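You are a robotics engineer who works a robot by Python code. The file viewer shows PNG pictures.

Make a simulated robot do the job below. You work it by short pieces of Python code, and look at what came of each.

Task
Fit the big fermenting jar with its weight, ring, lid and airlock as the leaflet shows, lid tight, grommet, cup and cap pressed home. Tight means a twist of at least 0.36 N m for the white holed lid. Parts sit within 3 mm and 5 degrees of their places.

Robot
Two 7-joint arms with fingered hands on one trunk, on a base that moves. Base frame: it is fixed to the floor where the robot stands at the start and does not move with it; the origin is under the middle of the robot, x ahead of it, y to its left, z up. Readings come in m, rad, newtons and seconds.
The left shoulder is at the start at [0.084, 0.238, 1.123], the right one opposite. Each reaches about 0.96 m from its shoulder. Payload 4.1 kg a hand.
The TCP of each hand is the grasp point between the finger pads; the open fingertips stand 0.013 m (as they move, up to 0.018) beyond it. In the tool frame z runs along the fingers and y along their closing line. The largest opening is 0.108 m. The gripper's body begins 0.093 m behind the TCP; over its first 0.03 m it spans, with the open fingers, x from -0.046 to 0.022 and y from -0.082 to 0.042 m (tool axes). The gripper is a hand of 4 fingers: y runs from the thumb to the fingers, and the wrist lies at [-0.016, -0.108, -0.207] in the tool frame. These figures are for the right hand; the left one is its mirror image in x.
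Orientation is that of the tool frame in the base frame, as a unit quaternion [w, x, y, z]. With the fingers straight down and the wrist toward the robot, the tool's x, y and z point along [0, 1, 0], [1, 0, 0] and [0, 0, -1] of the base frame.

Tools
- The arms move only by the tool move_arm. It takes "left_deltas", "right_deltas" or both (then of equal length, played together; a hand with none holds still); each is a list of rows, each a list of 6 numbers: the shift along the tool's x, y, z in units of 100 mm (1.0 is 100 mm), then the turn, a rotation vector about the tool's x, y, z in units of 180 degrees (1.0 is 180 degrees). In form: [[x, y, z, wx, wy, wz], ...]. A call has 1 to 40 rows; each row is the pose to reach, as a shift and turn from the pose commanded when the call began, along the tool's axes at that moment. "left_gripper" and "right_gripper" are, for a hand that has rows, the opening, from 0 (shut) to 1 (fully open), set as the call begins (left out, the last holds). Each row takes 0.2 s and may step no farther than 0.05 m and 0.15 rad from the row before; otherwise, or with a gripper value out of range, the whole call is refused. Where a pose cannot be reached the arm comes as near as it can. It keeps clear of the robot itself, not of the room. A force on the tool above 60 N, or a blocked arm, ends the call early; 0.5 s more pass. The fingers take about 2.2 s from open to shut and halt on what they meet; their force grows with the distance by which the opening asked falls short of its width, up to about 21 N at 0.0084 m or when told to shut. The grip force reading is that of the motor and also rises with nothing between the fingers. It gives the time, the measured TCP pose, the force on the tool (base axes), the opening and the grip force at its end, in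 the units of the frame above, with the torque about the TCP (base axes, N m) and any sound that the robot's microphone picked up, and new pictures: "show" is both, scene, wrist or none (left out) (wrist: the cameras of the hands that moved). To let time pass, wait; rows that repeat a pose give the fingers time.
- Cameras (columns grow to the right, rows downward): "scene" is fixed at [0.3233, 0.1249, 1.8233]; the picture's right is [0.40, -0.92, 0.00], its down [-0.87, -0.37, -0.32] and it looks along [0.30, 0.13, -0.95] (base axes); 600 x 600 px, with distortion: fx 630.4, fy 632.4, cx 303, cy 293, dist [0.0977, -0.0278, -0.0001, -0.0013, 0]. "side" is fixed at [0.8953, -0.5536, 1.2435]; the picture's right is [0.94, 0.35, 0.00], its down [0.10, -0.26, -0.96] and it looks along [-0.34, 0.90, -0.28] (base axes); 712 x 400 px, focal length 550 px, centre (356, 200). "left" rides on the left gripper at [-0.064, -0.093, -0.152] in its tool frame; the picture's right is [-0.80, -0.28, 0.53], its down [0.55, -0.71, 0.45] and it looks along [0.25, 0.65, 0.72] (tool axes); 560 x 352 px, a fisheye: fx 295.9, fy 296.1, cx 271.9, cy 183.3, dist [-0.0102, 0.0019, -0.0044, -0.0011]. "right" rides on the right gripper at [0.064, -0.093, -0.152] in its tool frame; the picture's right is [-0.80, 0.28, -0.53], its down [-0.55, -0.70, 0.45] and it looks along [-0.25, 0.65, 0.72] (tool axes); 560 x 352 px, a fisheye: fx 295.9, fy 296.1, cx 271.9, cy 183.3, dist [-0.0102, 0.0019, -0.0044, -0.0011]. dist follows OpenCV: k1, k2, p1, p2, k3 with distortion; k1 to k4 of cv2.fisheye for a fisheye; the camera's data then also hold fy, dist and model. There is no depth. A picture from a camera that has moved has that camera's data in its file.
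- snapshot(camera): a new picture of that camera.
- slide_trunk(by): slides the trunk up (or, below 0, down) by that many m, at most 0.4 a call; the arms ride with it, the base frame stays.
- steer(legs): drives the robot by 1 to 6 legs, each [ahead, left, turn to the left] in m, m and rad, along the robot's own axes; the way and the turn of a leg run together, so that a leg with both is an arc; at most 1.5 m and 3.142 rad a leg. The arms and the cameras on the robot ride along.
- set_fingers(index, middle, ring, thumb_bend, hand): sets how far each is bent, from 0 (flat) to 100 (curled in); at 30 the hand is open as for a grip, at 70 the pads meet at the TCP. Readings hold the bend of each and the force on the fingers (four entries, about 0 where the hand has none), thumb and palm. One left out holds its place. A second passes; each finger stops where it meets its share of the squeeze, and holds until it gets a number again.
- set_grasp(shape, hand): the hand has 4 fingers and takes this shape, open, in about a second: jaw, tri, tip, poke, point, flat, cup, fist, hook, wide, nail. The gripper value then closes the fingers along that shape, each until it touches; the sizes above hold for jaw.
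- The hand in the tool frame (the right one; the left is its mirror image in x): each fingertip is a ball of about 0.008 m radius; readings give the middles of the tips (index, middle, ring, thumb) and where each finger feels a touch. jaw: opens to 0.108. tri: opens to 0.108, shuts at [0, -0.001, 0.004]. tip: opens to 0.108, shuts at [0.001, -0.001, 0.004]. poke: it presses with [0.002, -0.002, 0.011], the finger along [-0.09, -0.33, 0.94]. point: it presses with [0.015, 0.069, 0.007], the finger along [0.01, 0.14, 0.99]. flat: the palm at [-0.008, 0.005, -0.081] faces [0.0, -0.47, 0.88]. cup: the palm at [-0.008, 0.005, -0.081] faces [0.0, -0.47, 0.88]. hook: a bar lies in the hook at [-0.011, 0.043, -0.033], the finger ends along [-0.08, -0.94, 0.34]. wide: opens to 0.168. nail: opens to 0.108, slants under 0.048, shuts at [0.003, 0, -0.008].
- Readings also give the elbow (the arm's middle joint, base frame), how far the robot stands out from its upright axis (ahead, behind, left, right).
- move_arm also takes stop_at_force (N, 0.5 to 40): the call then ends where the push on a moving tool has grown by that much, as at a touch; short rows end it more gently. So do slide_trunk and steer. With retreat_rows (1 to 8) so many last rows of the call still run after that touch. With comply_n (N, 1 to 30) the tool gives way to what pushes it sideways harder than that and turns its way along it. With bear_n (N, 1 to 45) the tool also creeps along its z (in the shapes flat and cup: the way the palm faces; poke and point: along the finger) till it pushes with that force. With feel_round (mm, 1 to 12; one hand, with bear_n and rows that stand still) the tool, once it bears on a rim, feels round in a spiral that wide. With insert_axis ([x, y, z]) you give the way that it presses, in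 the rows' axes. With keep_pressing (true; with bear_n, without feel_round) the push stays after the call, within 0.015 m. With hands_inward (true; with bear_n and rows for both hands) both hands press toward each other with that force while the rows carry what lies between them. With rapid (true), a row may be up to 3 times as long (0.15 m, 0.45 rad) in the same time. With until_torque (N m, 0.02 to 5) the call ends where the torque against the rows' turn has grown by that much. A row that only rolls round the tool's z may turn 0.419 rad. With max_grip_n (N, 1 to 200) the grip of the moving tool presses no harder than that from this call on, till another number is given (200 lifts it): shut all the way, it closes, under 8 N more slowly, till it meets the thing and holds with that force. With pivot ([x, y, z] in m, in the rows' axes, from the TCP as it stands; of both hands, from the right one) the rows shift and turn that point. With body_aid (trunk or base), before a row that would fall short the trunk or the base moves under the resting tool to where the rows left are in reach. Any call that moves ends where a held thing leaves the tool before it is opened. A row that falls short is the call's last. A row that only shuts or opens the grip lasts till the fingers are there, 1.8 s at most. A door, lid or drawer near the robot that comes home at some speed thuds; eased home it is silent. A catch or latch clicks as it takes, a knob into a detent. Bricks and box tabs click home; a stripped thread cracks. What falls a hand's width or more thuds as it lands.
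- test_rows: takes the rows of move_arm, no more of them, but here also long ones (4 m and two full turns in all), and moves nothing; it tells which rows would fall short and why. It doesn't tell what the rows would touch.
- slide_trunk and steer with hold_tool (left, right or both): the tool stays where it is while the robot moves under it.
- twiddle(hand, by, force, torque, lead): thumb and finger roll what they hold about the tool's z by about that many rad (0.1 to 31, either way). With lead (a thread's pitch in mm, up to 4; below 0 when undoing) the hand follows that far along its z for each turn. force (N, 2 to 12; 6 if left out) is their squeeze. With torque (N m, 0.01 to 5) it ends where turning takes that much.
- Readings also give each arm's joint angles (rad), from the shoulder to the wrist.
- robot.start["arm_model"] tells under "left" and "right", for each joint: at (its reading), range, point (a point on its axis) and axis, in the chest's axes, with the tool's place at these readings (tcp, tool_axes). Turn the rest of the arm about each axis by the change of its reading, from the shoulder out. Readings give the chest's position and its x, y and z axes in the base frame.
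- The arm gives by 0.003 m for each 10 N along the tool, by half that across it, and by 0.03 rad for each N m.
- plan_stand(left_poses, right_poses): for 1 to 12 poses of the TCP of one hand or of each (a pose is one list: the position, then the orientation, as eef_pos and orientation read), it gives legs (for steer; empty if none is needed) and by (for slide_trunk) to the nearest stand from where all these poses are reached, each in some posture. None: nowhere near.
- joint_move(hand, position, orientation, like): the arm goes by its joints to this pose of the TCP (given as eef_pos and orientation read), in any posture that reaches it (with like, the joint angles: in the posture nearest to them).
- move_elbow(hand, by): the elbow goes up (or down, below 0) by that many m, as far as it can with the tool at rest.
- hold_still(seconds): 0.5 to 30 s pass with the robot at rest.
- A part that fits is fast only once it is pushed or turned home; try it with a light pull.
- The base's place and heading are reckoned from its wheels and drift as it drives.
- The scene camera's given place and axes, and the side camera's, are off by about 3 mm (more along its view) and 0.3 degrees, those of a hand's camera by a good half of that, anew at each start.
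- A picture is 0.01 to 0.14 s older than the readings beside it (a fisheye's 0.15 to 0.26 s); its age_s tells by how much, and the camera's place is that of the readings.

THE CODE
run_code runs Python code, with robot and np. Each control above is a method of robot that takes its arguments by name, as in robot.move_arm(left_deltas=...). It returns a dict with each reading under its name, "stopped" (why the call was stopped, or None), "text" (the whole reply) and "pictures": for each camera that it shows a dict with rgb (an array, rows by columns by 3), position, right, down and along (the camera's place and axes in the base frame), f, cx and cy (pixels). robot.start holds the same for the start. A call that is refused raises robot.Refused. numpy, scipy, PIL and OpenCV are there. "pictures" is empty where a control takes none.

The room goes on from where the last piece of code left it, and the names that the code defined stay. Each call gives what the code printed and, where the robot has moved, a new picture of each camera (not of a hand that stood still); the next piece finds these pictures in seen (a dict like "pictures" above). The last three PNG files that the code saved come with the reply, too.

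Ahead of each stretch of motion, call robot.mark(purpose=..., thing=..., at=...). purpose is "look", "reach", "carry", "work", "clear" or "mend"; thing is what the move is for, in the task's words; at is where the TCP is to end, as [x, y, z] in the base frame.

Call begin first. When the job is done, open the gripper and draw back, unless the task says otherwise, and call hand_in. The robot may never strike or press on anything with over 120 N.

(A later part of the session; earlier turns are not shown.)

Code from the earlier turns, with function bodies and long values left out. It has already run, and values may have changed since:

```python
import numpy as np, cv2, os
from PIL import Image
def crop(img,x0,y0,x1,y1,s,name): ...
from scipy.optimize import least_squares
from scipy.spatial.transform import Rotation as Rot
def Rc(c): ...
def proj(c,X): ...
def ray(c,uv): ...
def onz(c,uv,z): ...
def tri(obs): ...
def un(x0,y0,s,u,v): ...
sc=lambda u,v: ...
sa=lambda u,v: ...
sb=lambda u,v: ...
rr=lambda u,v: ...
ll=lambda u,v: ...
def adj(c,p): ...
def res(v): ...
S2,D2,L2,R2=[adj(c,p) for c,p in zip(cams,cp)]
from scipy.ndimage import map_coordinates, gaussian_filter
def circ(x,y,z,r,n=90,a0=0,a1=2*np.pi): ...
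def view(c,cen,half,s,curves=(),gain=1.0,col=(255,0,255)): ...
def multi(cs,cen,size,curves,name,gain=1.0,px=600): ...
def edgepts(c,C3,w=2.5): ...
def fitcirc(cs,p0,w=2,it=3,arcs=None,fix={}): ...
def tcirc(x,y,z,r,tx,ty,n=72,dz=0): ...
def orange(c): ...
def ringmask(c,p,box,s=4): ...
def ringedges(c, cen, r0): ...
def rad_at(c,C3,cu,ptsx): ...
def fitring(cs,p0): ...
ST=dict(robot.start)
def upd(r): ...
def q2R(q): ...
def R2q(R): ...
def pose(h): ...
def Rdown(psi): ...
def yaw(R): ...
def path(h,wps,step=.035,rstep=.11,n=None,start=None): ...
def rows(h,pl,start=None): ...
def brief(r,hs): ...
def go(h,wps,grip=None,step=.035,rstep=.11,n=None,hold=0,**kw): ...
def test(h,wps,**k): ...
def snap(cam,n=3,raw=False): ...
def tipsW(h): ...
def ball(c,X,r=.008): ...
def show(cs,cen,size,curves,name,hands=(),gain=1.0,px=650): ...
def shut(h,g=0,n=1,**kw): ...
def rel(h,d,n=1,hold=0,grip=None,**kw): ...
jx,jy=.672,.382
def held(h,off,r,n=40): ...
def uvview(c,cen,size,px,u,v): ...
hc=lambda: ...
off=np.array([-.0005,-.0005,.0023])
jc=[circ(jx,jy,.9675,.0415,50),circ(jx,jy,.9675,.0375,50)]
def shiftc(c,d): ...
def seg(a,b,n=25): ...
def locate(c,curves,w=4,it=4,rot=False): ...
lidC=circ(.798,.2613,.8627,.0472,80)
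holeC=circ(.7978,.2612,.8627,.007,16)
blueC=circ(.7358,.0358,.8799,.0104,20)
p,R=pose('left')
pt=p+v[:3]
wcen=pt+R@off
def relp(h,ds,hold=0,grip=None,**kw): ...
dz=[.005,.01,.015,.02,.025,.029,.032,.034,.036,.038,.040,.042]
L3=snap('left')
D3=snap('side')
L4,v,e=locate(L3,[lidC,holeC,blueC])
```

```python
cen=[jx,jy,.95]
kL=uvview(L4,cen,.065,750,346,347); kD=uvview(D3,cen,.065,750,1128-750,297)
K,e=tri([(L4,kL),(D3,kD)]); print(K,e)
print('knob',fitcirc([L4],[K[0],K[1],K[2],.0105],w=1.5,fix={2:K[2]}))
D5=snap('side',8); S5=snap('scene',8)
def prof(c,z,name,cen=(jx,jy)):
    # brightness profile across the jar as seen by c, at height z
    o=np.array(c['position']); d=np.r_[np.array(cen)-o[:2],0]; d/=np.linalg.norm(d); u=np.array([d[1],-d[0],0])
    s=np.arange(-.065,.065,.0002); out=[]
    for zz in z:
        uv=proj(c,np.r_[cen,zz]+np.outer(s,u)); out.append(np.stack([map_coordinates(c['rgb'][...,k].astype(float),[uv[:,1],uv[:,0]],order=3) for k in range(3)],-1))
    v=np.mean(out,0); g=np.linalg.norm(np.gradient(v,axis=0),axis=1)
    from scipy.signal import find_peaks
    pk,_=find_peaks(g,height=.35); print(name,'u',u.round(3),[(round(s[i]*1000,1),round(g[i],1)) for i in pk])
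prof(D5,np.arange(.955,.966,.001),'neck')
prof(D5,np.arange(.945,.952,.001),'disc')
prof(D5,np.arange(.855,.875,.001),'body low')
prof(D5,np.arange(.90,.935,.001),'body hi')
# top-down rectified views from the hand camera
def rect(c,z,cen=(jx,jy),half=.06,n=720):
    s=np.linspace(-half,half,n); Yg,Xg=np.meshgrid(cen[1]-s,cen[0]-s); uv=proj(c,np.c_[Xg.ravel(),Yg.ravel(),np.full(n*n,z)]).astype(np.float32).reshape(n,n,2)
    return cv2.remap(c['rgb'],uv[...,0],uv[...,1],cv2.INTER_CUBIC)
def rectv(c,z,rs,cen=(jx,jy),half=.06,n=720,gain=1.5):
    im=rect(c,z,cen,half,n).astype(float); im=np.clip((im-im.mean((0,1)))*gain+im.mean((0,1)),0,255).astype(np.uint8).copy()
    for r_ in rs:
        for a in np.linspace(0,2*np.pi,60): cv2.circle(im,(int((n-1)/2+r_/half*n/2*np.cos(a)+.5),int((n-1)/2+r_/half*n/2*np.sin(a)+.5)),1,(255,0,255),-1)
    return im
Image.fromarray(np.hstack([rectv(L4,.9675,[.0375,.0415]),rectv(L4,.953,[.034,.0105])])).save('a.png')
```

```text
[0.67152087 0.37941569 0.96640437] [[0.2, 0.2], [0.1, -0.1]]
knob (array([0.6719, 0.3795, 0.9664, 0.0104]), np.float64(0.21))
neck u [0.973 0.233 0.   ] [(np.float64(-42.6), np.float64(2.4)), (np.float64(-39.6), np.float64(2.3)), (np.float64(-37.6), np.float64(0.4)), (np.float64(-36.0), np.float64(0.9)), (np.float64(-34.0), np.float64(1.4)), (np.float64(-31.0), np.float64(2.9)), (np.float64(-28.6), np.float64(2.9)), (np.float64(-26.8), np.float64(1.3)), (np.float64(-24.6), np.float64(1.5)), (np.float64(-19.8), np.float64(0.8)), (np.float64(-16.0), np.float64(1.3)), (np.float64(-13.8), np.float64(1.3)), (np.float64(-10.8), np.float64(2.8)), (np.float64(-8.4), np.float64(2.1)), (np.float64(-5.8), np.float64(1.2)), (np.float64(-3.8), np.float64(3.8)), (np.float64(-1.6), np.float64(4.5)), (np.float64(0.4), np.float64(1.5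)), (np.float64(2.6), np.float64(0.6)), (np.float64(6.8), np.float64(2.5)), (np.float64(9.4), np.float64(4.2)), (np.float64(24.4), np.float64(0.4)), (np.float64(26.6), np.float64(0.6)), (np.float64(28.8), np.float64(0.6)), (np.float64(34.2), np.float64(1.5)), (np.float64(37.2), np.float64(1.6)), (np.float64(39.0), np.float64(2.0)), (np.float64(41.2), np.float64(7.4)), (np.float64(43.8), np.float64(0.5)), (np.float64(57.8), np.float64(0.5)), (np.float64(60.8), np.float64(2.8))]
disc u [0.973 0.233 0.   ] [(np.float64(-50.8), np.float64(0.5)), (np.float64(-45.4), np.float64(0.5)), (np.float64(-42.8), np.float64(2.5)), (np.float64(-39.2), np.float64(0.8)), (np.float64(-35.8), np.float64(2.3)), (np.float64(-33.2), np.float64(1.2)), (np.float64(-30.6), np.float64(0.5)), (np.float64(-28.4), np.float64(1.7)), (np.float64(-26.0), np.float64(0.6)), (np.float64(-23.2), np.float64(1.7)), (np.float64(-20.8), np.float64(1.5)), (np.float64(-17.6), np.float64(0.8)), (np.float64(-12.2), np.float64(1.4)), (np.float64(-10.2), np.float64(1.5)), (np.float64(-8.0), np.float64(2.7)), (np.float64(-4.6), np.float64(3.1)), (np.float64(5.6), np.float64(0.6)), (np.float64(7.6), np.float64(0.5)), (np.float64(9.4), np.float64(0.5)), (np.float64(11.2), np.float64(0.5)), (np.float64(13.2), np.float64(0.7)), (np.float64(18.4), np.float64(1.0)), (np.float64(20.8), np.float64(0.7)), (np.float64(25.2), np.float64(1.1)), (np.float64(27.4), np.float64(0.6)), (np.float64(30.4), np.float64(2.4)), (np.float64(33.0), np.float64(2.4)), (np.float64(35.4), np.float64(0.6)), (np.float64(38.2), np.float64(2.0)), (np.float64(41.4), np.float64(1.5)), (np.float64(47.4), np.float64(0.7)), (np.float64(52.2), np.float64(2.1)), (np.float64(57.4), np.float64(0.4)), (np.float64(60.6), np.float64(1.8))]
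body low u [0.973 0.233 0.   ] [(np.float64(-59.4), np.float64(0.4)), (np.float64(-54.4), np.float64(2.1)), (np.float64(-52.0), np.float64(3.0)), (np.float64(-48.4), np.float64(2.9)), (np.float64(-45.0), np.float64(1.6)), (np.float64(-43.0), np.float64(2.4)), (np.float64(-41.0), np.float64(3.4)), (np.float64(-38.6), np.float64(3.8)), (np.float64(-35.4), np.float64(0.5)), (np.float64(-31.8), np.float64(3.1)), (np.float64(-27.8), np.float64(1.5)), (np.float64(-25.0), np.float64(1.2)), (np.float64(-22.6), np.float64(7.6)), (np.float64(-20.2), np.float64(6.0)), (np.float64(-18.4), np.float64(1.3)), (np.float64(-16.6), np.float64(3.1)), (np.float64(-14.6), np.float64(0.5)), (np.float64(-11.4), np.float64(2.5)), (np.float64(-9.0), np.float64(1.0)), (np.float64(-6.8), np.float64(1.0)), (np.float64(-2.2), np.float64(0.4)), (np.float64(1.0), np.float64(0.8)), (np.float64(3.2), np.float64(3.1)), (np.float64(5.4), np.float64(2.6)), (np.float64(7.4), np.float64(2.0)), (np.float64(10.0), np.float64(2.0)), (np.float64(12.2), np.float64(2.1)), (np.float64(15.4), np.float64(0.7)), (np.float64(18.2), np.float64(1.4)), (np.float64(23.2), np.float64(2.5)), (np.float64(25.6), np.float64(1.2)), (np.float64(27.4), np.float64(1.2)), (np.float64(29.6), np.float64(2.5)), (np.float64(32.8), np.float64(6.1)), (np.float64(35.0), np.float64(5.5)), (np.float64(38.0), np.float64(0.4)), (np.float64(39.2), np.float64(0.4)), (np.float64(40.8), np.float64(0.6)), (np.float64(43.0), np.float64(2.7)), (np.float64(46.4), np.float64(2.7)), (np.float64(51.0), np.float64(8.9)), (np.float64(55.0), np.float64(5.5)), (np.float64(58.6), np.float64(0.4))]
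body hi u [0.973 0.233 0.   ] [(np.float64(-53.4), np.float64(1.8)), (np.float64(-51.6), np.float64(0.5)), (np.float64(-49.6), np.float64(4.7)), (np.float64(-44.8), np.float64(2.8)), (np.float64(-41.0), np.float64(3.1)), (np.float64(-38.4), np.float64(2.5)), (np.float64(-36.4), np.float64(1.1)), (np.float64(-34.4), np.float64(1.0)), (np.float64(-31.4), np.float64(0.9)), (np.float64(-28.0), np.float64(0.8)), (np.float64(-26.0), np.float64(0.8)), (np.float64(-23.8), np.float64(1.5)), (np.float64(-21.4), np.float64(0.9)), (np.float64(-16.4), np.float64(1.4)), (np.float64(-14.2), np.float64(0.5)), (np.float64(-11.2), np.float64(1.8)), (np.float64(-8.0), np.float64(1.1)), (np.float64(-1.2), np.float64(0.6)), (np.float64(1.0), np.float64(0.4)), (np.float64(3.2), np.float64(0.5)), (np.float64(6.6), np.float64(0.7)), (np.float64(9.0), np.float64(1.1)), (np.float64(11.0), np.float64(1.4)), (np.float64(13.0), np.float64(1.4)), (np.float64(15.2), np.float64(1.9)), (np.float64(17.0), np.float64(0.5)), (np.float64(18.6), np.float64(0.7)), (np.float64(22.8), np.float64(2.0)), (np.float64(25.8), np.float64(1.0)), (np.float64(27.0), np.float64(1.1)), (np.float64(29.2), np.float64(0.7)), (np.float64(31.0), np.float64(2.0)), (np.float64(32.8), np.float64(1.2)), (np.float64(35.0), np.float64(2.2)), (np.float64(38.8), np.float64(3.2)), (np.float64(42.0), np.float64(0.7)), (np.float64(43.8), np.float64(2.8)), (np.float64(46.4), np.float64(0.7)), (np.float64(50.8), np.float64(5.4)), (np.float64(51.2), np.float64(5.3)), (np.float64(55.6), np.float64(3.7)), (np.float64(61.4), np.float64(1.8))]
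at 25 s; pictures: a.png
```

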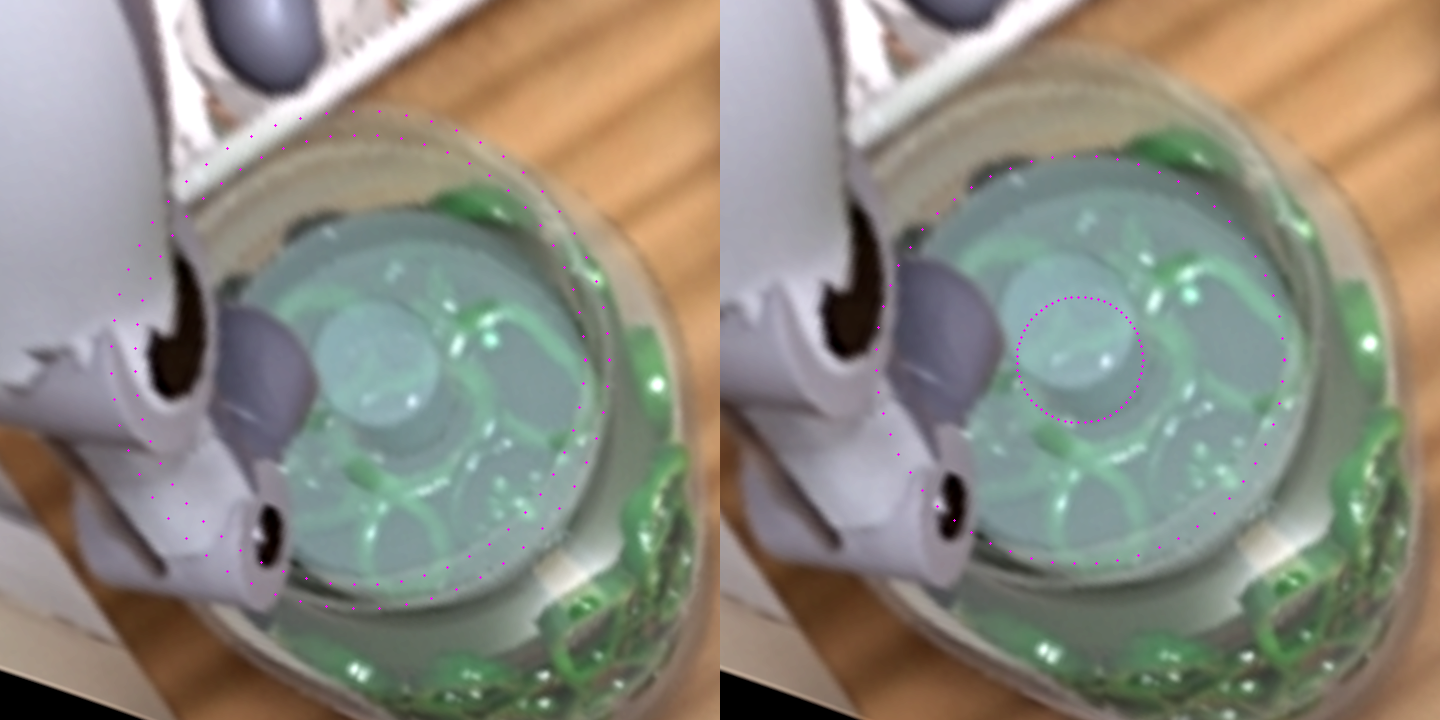

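```python
def edge2(c,z,Rr_,cen,w=.0025):
    o=np.array(c['position']); d=np.r_[np.array(cen)-o[:2],0]; dist=np.linalg.norm(d); d/=dist; u=np.array([d[1],-d[0],0]); res=[]
    for sg in(-1,1):
        # tangent generator for a trial radius
        rr_=np.arange(Rr_-w,Rr_+w,.0001); out=[]
        for zz in z:
            al=np.arcsin(rr_/dist); X=np.r_[cen,zz]+(sg*np.outer(rr_*np.cos(al),u)-np.outer(rr_*np.sin(al),d))
            uv=proj(c,X); out.append(np.stack([map_coordinates(c['rgb'][...,k].astype(float),[uv[:,1],uv[:,0]],order=3) for k in range(3)],-1))
        v=np.mean(out,0); g=np.linalg.norm(np.gradient(v,axis=0),axis=1); i=g.argmax(); res.append((rr_[i]*1000,g[i]))
    return u[:2].round(3),np.round(res,2).tolist(),'off %.2f'%((res[1][0]-res[0][0])/2)
for nm,c in [('S2',S2),('S5',S5),('D2',D2),('D5',D5),('L2',L2),('R2',R2),('L4',L4)]:
    print(nm,edge2(c,np.arange(.86,.93,.002),.0545,(jx,jy)))
print('neck')
for nm,c in [('D2',D2),('D5',D5),('R2',R2),('L2',L2)]:
    print(nm,edge2(c,np.arange(.955,.966,.001),.0415,(jx,jy),.002))
print('disc',edge2(D5,np.arange(.943,.953,.001),.034,(.6715,.3794),.002),'knob',edge2(D5,np.arange(.957,.965,.001),.0105,(.6715,.3794),.002))
def cstretch(im): 
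    im=im.astype(float); return np.clip((im-np.percentile(im,2))/(np.percentile(im,98)-np.percentile(im,2))*255,0,255).astype(np.uint8)
im=rect(L4,.9675,half=.05,n=1100); lab=cv2.cvtColor(im,cv2.COLOR_RGB2LAB); lab[...,0]=cv2.createCLAHE(4,(6,6)).apply(lab[...,0]); Image.fromarray(cv2.cvtColor(lab,cv2.COLOR_LAB2RGB)).save('a.png')
```

```text
S2 (array([ 0.591, -0.806]), [[55.0, 2.71], [52.0, 0.69]], 'off -1.50')
S5 (array([ 0.591, -0.806]), [[57.0, 0.52], [52.0, 0.69]], 'off -2.50')
D2 (array([0.973, 0.233]), [[52.4, 1.28], [52.0, 1.53]], 'off -0.20')
D5 (array([0.973, 0.233]), [[52.3, 1.07], [52.0, 1.43]], 'off -0.15')
L2 (array([ 0.127, -0.992]), [[53.8, 2.19], [52.0, 0.69]], 'off -0.90')
R2 (array([ 0.735, -0.678]), [[53.8, 0.72], [52.0, 0.7]], 'off -0.90')
L4 (array([ 0.575, -0.818]), [[53.8, 3.24], [55.2, 0.6]], 'off 0.70')
neck
D2 (array([0.973, 0.233]), [[42.4, 1.39], [41.2, 2.57]], 'off -0.60')
D5 (array([0.973, 0.233]), [[42.7, 1.21], [41.3, 3.68]], 'off -0.70')
R2 (array([ 0.735, -0.678]), [[43.2, 0.39], [40.8, 1.09]], 'off -1.20')
L2 (array([ 0.127, -0.992]), [[39.5, 1.02], [43.5, 1.27]], 'off 2.00')
disc (array([0.972, 0.234]), [[36.0, 0.51], [33.6, 0.61]], 'off -1.20') knob (array([0.972, 0.234]), [[9.5, 1.92], [10.4, 2.39]], 'off 0.45')
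at 25 s; pictures: a.png
```

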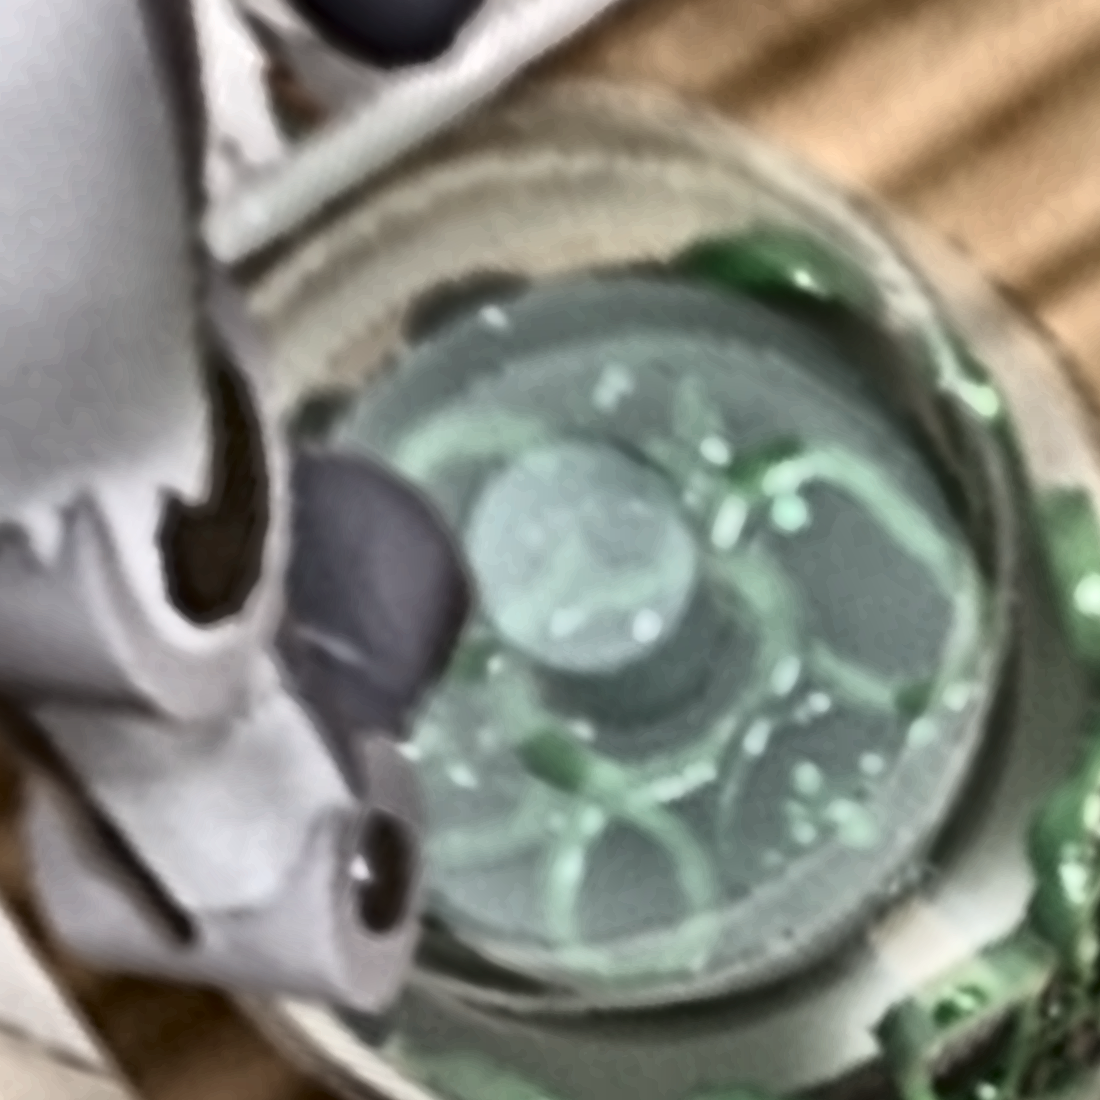

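```python
jx,jy=.6724,.3822
K=np.array([.6717,.3794,.9664]); dirn=np.r_[jx-K[0],jy-K[1],0]; dirn/=np.linalg.norm(dirn)
tgt=K-dirn*.021; tgt[2]=.9650
robot.mark(purpose='mend',thing='glass weight',at=tgt.tolist())
r=upd(robot.set_grasp(shape='poke',hand='left')); brief(r,['left'])
L3=snap('left'); L4,v,e=locate(L3,[lidC,holeC,blueC]); print(v.round(4),e)
tip=tipsW('left')[0]+v[:3]; print('tip',tip,'tgt',tgt)
D3=snap('side'); p,R=pose('left'); ST['left_eef_pos']=(p+v[:3]).tolist()
show([L4,D3],[jx,jy,.98],.065,[],'a.png',['left'],px=750,gain=1.3)
```

```text
t 27.1 stopped: None
left p [0.6712 0.3803 1.0045] yaw -0.1 z [-0.001  0.001 -1.   ] F [0.3, 0.4, 0.3] T [-0.02, 0.0, 0.0] w 0.0003 gf 0.0
  tips [[-0.0015, 0.0029, 0.0046], [0.0103, -0.0034, -0.0454], [0.0271, -0.0075, -0.0553], [-0.0057, -0.0012, -0.0411]] ff [0.0, 0.0, 0.0, 0.0, 0.0, 0.1] bend [70.0, 90.0, 92.0, 100.0]
  q [0.826, 1.168, -0.447, 1.948, 1.044, -1.504, 0.756] elbow [0.2938, 0.5522, 1.0614]
[-0.002  -0.0011  0.001  -0.     -0.      0.    ] 0.10673661591709267
tip [0.67207309 0.37766813 1.00088408] tgt [0.66660675 0.35902701 0.965     ]
at 27 s; pictures: scene, left, side, a.png
```

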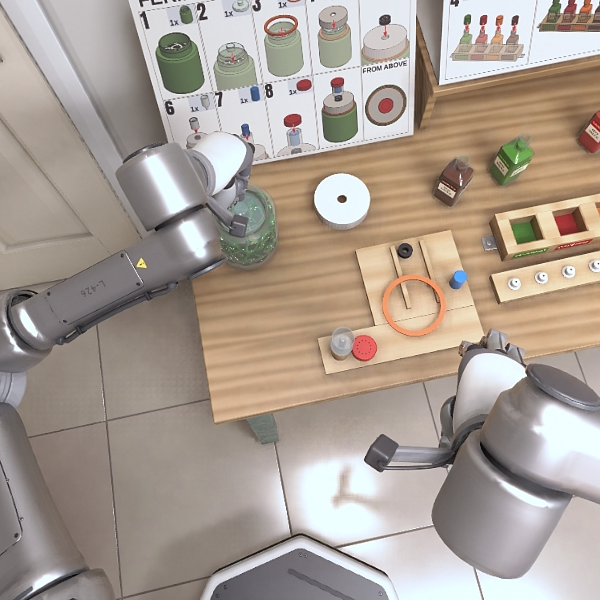

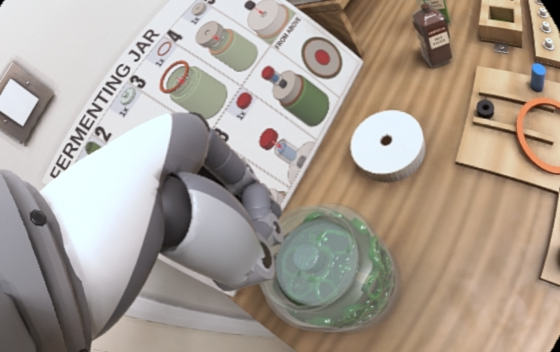

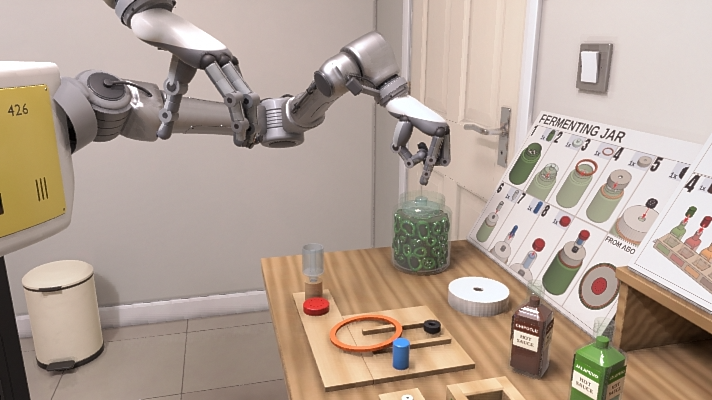

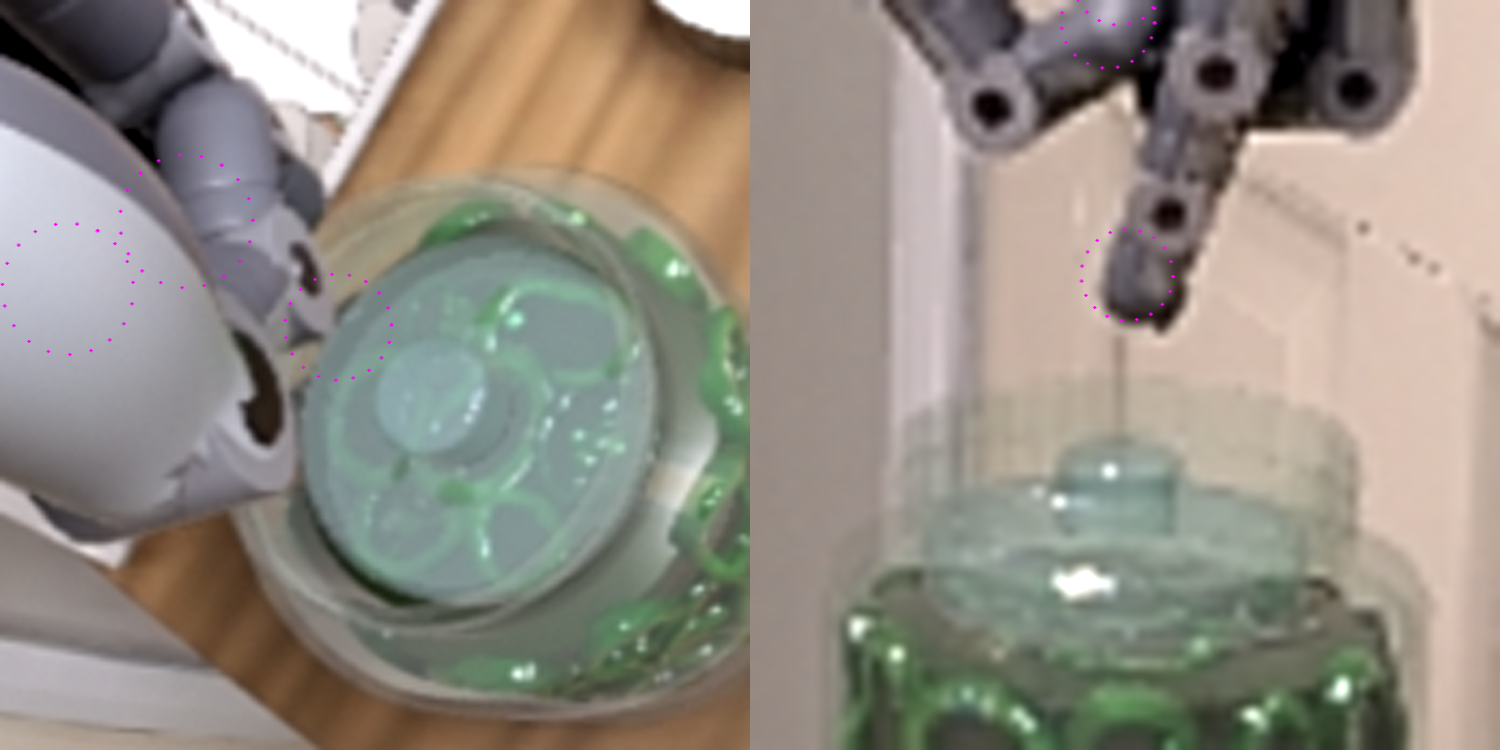

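```python
r=robot.snapshot(camera='left'); print(r['text'], r['pictures']['left']['age_s'], r.keys())
L3=snap('left'); D3=snap('side'); L4,v2,e=locate(L3,[lidC,holeC,blueC]); print(v2.round(4),e)
show([L4,D3],[jx,jy,.99],.05,[],'a.png',['left'],px=750,gain=1.3)
```

```text
taken 0.245 dict_keys(['stopped', 'text', 'taken', 'pictures'])
[-0.002  -0.0012  0.0009 -0.     -0.      0.    ] 0.1071425739174336
at 27 s; pictures: a.png
```

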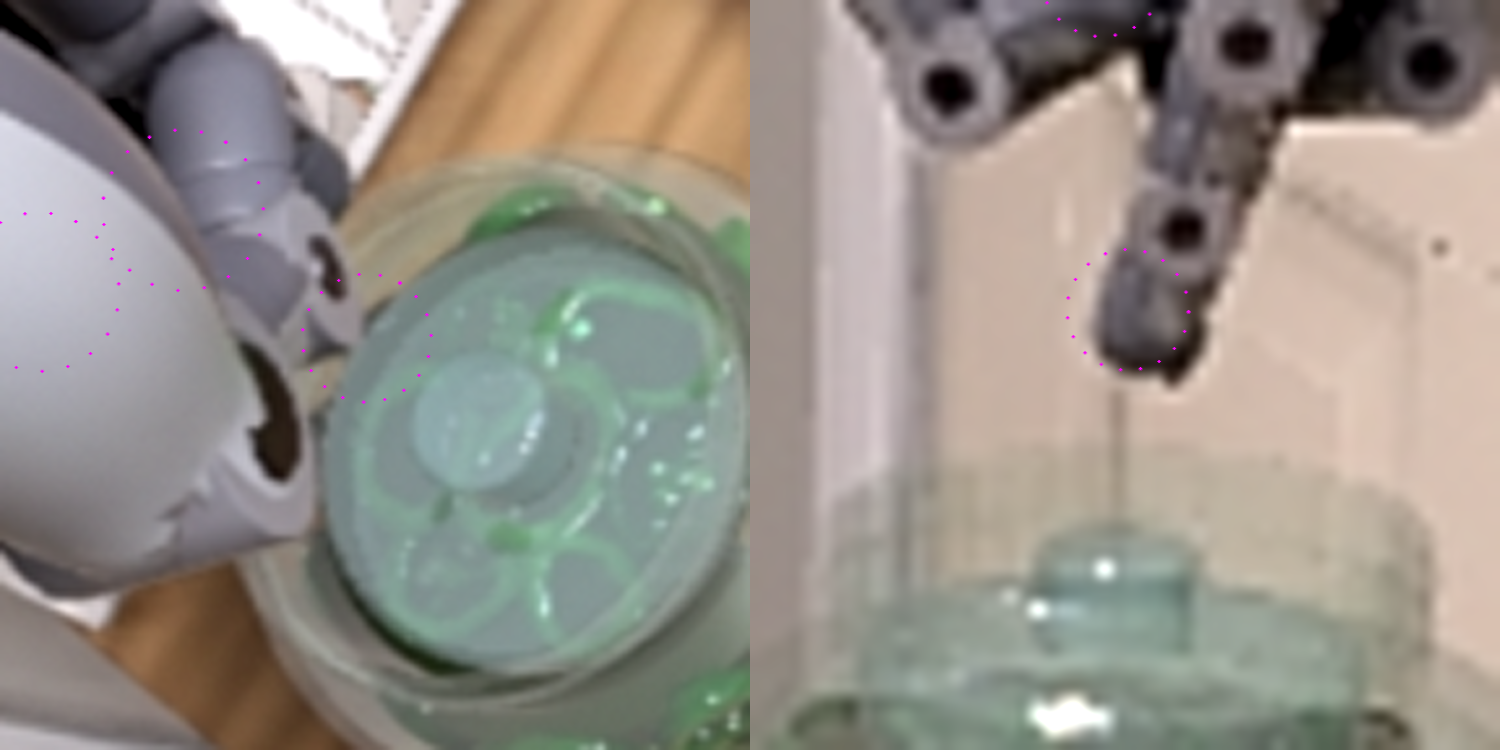

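```python
d0=tgt-tip; d0[2]=.9652-tip[2]
ds=[d0*[.3,.3,.12],d0*[.75,.75,.35],d0*[1,1,.6],d0*[1,1,.8],d0*[1,1,.93],d0]+[d0+dirn*s for s in(.002,.0035,.005,.0063)]
r=relp('left',ds,hold=2)
L3=snap('left'); D3=snap('side'); L4,v,e=locate(L3,[lidC,holeC,blueC]); print(v.round(4),e,tipsW('left')[0]+v[:3])
def clahe(im,k=3):
    lab=cv2.cvtColor(im,cv2.COLOR_RGB2LAB); lab[...,0]=cv2.createCLAHE(k,(6,6)).apply(lab[...,0]); return cv2.cvtColor(lab,cv2.COLOR_LAB2RGB)
Image.fromarray(np.hstack([rectv(L4,.967,[.0105,.042],cen=(jx,jy),half=.05,n=750),rectv(L4,.9545,[.034],cen=(jx,jy),half=.05,n=750)])).save('a.png')
show([D3],[jx,jy,.96],.055,[circ(jx,jy,.9545,.034,40),circ(jx,jy,.9665,.0105,20)],'b.png',px=750,gain=1.6)
```

```text
t 29.6 stopped: None
left p [0.669  0.3684 0.9673] yaw -0.1 z [-0.001 -0.001 -1.   ] F [-0.6, 0.6, 0.2] T [-0.01, 0.0, -0.01] w 0.0003 gf 0.1
  tips [[-0.0022, 0.0003, 0.0034], [0.0093, -0.0036, -0.0512], [0.0273, -0.0073, -0.0608], [-0.0056, -0.0031, -0.0441]] ff [0.6, 0.1, 0.0, 0.0, 0.0, 0.1] bend [71.0, 93.0, 95.0, 100.0]
  q [0.768, 1.14, -0.473, 1.981, 0.974, -1.468, 0.792] elbow [0.2905, 0.5509, 1.0405]
  > left_mean force: [0.01, 0.24, -0.18]
  > left_touch: [[0.0012, 0.0037, 0.0097], -, -, -]
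  > right_mean force: [0.2, -0.17, 0.05]
  > left joints allow a turn about the tool's z of: [3.491, -2.269]
[-0.0018 -0.0013  0.0011 -0.     -0.      0.    ] 0.1117356461228439 [0.66746952 0.36485786 0.96496909]
at 30 s; pictures: scene, left, side, a.png, b.png
```

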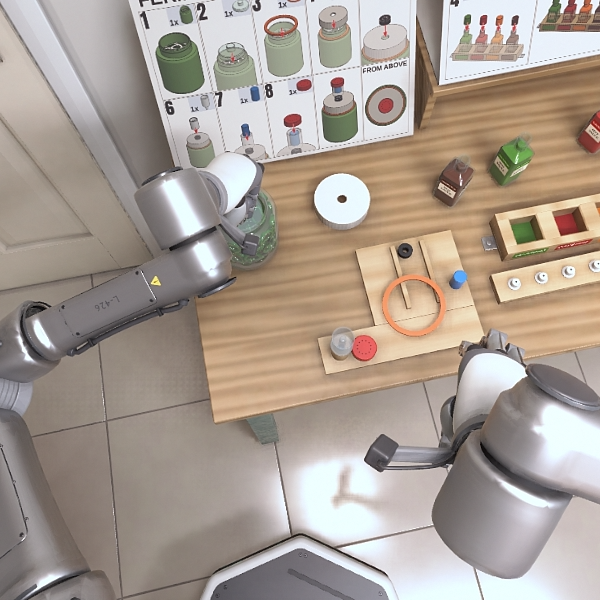

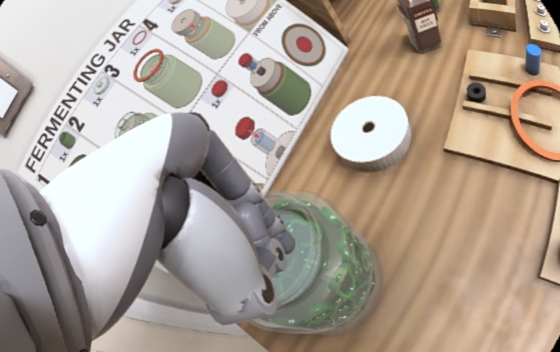

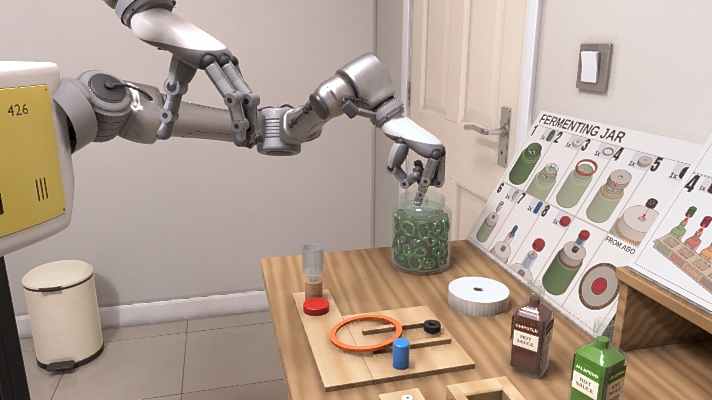

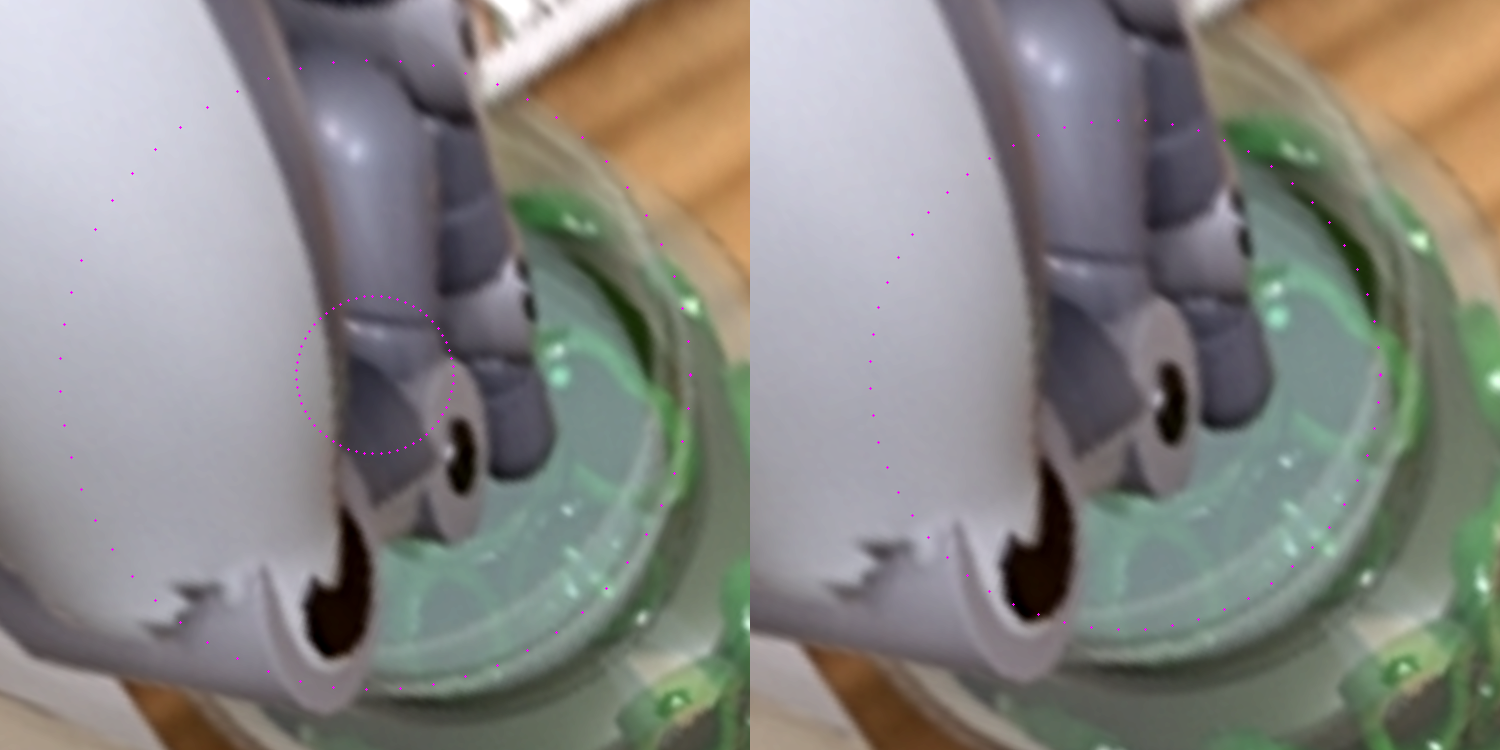

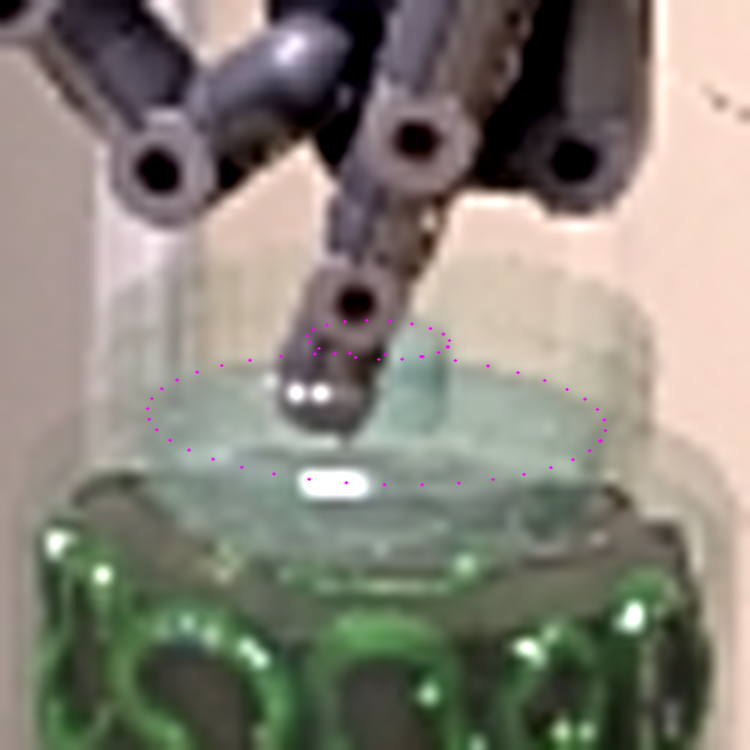

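```python
AM=robot.start['arm_model']
def fk(h,q):
    m=AM[h]; R=np.eye(3); t=np.zeros(3); pts_=[]; ax=[]
    for i in range(7):
        a=np.array(m['axis'][i]); a/=np.linalg.norm(a); p=np.array(m['point'][i])
        pts_.append(R@p+t); ax.append(R@a)
        Ri=Rot.from_rotvec(a*(q[i]-m['at'][i])).as_matrix(); t=R@(p-Ri@p)+t; R=R@Ri
    return R@np.array(m['tcp'])+t, R@np.array(m['tool_axes']).T, np.array(pts_), np.array(ax)
def Rz(a): return Rot.from_rotvec([0,0,a]).as_matrix()
def ik(h,p,R,q0,base,it=60,pull=.05):
    bx,by,bh,dz=base; B=Rz(bh); pc=B.T@(np.array(p)-[bx,by,0])-[.005,.003,1.115+dz]; Rcx=B.T@R
    rg=np.array(AM[h]['range']); mid=rg.mean(1); hw=(rg[:,1]-rg[:,0])/2; q=np.array(q0,float)
    for k in range(it):
        t,Rt,P_,A=fk(h,q); e=np.r_[pc-t,.3*Rot.from_matrix(Rcx@Rt.T).as_rotvec()]
        J=np.vstack([np.cross(A,t-P_).T,.3*A.T]); Jp=J.T@np.linalg.inv(J@J.T+1e-4*np.eye(6))
        n=-((q-mid)/hw)**3*pull if k<it-8 else np.zeros(7)
        dq=Jp@e+(np.eye(7)-np.linalg.pinv(J)@J)@n; dq*=min(1,.25/(abs(dq).max()+1e-9)); q=np.clip(q+dq,rg[:,0],rg[:,1])
    Pw=(P_+[.005,.003,1.115+dz])@B.T+[bx,by,0]
    return q,np.linalg.norm(e),np.min(np.minimum(q-rg[:,0],rg[:,1]-q)),np.linalg.svd(J)[1][-1],Pw
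def Rside(th,pitch):
    a=np.radians(th); b=np.radians(pitch); z=np.array([np.cos(a)*np.cos(b),np.sin(a)*np.cos(b),-np.sin(b)]); y=np.array([-np.sin(a),np.cos(a),0]); return np.c_[np.cross(y,z),y,z]
print(fk('left',ST['left_joint angles'])[0]+ST['chest position'],ST['left_eef_pos'])
for base in [(0,0,0,0),(.05,.08,.55,0),(.08,.05,.55,0),(.10,.06,.6,0),(.06,.10,.4,0)]:
    print('BASE',base)
    q=ST['right_joint angles']; s=''
    for psi in [60,90,120,150,180]:
        q,e,m,sv,Pw=ik('right',[jx,jy,.965],Rdown(psi),q,base,it=40); s+=' %d:(%.0f m%.2f s%.3f)'%(psi,e*1000,m,sv)
    q=ST['right_joint angles']
    for psi in [30,0,-30,-60]:
        q,e,m,sv,Pw=ik('right',[jx,jy,.965],Rdown(psi),q,base,it=40); s+=' %d:(%.0f m%.2f s%.3f)'%(psi,e*1000,m,sv)
    print(' R',s)
    s=''
    for th in [10,-10,-30,-50]:
        q,e,m,sv,Pw=ik('left',[jx,jy,.89],Rside(th,15),[.46,1.1,-.5,2.0,.7,-.8,1.0],base); s+=' %d:(%.0f m%.2f s%.3f)'%(th,e*1000,m,sv)
    print(' L',s)
```

```text
[0.66703644 0.36694426 0.9752381 ] [0.669, 0.3684, 0.9673]
BASE (0, 0, 0, 0)
 R  60:(245 m0.00 s0.005) 90:(422 m0.00 s0.016) 120:(681 m0.00 s0.024) 150:(722 m0.00 s0.024) 180:(776 m0.00 s0.024) 30:(128 m0.00 s0.006) 0:(232 m0.00 s0.005) -30:(130 m0.00 s0.022) -60:(326 m0.00 s0.019)
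 L  10:(0 m0.35 s0.112) -10:(0 m0.43 s0.106) -30:(0 m0.49 s0.133) -50:(0 m0.55 s0.100)
BASE (0.05, 0.08, 0.55, 0)
 R  60:(0 m0.38 s0.105) 90:(135 m0.00 s0.117) 120:(352 m0.00 s0.100) 150:(613 m0.00 s0.007) 180:(719 m0.00 s0.006) 30:(0 m0.80 s0.122) 0:(0 m0.57 s0.133) -30:(0 m0.38 s0.123) -60:(0 m0.18 s0.096)
 L  10:(0 m0.17 s0.128) -10:(0 m0.25 s0.102) -30:(0 m0.39 s0.118) -50:(0 m0.62 s0.114)
BASE (0.08, 0.05, 0.55, 0)
 R  60:(0 m0.48 s0.105) 90:(106 m0.00 s0.115) 120:(327 m0.00 s0.104) 150:(603 m0.00 s0.006) 180:(703 m0.00 s0.006) 30:(0 m0.78 s0.124) 0:(0 m0.56 s0.131) -30:(0 m0.36 s0.119) -60:(0 m0.15 s0.090)
 L  10:(0 m0.21 s0.126) -10:(0 m0.29 s0.103) -30:(0 m0.45 s0.124) -50:(0 m0.64 s0.111)
BASE (0.1, 0.06, 0.6, 0)
 R  60:(0 m0.58 s0.108) 90:(76 m0.00 s0.117) 120:(290 m0.00 s0.121) 150:(498 m0.00 s0.075) 180:(708 m0.00 s0.007) 30:(0 m0.74 s0.129) 0:(0 m0.52 s0.139) -30:(0 m0.35 s0.130) -60:(0 m0.18 s0.108)
 L  10:(0 m0.19 s0.127) -10:(0 m0.28 s0.103) -30:(0 m0.44 s0.124) -50:(0 m0.61 s0.113)
BASE (0.06, 0.1, 0.4, 0)
 R  60:(0 m0.33 s0.103) 90:(151 m0.00 s0.114) 120:(376 m0.00 s0.088) 150:(605 m0.00 s0.006) 180:(721 m0.00 s0.006) 30:(0 m0.84 s0.118) 0:(0 m0.62 s0.128) -30:(0 m0.41 s0.116) -60:(0 m0.18 s0.087)
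 L  10:(0 m0.21 s0.133) -10:(0 m0.29 s0.105) -30:(0 m0.43 s0.118) -50:(0 m0.56 s0.123)
at 30 s; pictures: none, as the robot has not moved
```

```python
def ik2(h,p,R,q0,base,wq=.004):
    bx,by,bh,dz=base; B=Rz(bh); pc=B.T@(np.array(p)-[bx,by,0])-[.005,.003,1.115+dz]; Rcx=B.T@R
    rg=np.array(AM[h]['range']); mid=rg.mean(1); hw=(rg[:,1]-rg[:,0])/2
    def f(q):
        t,Rt,_,_=fk(h,q); return np.r_[pc-t,.3*Rot.from_matrix(Rcx@Rt.T).as_rotvec(),wq*((q-mid)/hw)**4,.001*(q-q0)]
    q0=np.clip(np.array(q0,float),rg[:,0]+.02,rg[:,1]-.02)
    s=least_squares(f,q0,bounds=(rg[:,0]+.01,rg[:,1]-.01),max_nfev=40); q=s.x
    t,Rt,P_,A=fk(h,q); Pw=(P_+[.005,.003,1.115+dz])@B.T+[bx,by,0]
    return q,np.linalg.norm(s.fun[:6]),np.min(np.minimum(q-rg[:,0],rg[:,1]-q)),Pw
import time
t0=time.time()
for base in [(.10,.06,.6,0),(.10,.06,.6,.1)]:
    print('BASE',base)
    for nm,p,ps in [('jar',[jx,jy,.965],[30,60,75,90,105,120]),('jar',[jx,jy,.965],[30,0,-30,-60,-90]),('ring',[.672,.086,.857],[30,60,90])]:
        q=np.array(ST['right_joint angles'])
        for psi in ps:
            q,e,m,Pw=ik2('right',p,Rdown(psi),q,base); print(' ',nm,psi,q.round(2),'e%.1f m%.2f'%(e*1000,m),'elbow',Pw[3].round(2))
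print(time.time()-t0)
```

```text
BASE (0.1, 0.06, 0.6, 0)
  jar 30 [ 1.79  0.82 -1.57  1.66 -1.9   1.21 -1.75] e0.0 m0.79 elbow [0.66 0.   1.26]
  jar 60 [ 1.71  0.93 -1.55  1.64 -1.72  0.89 -2.39] e0.0 m0.61 elbow [ 0.67 -0.04  1.24]
  jar 75 [ 1.58  0.94 -1.41  1.58 -1.57  0.87 -2.83] e0.1 m0.17 elbow [ 0.68 -0.06  1.2 ]
  jar 90 [ 1.52  0.94 -1.34  1.63 -1.57  0.87 -2.99] e37.9 m0.01 elbow [ 0.69 -0.06  1.19]
  jar 105 [ 1.69  0.96 -1.6   1.74 -1.57  0.66 -2.99] e95.8 m0.01 elbow [ 0.68 -0.05  1.24]
  jar 120 [ 2.12  0.82 -2.29  1.84 -1.57  0.04 -2.99] e145.3 m0.01 elbow [ 0.62 -0.    1.35]
  jar 30 [ 1.79  0.82 -1.57  1.66 -1.9   1.21 -1.75] e0.0 m0.79 elbow [0.66 0.   1.26]
  jar 0 [ 1.94  0.66 -1.77  1.53 -1.74  1.4  -1.28] e0.0 m0.61 elbow [0.63 0.06 1.3 ]
  jar -30 [ 2.    0.5  -1.93  1.3  -1.47  1.56 -0.96] e0.0 m0.45 elbow [0.59 0.12 1.3 ]
  jar -60 [ 2.    0.38 -2.07  1.03 -1.17  1.72 -0.7 ] e0.0 m0.29 elbow [0.57 0.16 1.29]
  jar -90 [ 1.93  0.3  -2.16  0.76 -0.89  1.9  -0.41] e0.1 m0.11 elbow [0.57 0.18 1.25]
  ring 30 [ 1.17  1.54 -1.29  2.31 -2.23  1.1  -1.8 ] e0.1 m0.21 elbow [ 0.62 -0.29  1.18]
  ring 60 [ 1.31  1.64 -1.58  2.16 -1.9   0.59 -2.57] e0.1 m0.35 elbow [ 0.6  -0.31  1.21]
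  ring 90 [ 2.02  1.41 -2.56  2.12 -1.75  0.1  -2.99] e52.6 m0.01 elbow [ 0.62 -0.23  1.3 ]
BASE (0.1, 0.06, 0.6, 0.1)
  jar 30 [ 1.65  0.75 -1.63  1.66 -2.07  1.14 -1.62] e0.0 m0.79 elbow [0.67 0.02 1.31]
  jar 60 [ 1.62  0.86 -1.67  1.64 -1.9   0.75 -2.25] e0.0 m0.76 elbow [ 0.68 -0.02  1.3 ]
  jar 75 [ 1.56  0.89 -1.65  1.57 -1.65  0.63 -2.75] e0.1 m0.26 elbow [ 0.69 -0.04  1.29]
  jar 90 [ 1.55  0.89 -1.65  1.6  -1.57  0.58 -2.99] e31.1 m0.01 elbow [ 0.69 -0.04  1.28]
  jar 105 [ 1.78  0.85 -2.    1.69 -1.57  0.29 -2.99] e82.0 m0.01 elbow [ 0.67 -0.01  1.35]
  jar 120 [ 2.07  0.47 -2.51  1.35 -2.65 -0.68 -1.72] e0.1 m0.05 elbow [0.59 0.12 1.41]
  jar 30 [ 1.65  0.75 -1.63  1.66 -2.07  1.14 -1.62] e0.0 m0.79 elbow [0.67 0.02 1.31]
  jar 0 [ 1.77  0.59 -1.78  1.52 -1.89  1.36 -1.17] e0.0 m0.65 elbow [0.64 0.09 1.33]
  jar -30 [ 1.83  0.44 -1.9   1.28 -1.61  1.51 -0.86] e0.0 m0.50 elbow [0.61 0.14 1.33]
  jar -60 [ 1.82  0.32 -2.01  1.01 -1.3   1.66 -0.61] e0.0 m0.35 elbow [0.59 0.17 1.31]
  jar -90 [ 1.76  0.25 -2.08  0.73 -1.02  1.82 -0.35] e0.1 m0.19 elbow [0.58 0.18 1.28]
  ring 30 [ 0.85  1.39 -1.18  2.24 -2.49  1.09 -1.75] e0.1 m0.28 elbow [ 0.63 -0.28  1.2 ]
  ring 60 [ 1.06  1.5  -1.5   2.1  -2.24  0.53 -2.36] e0.0 m0.42 elbow [ 0.63 -0.29  1.25]
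  ring 90 [ 1.85  1.2  -2.54  1.95 -2.51 -0.13 -2.19] e0.2 m0.02 elbow [ 0.66 -0.16  1.37]
3.7462828159332275
at 30 s; pictures: none, as the robot has not moved
```

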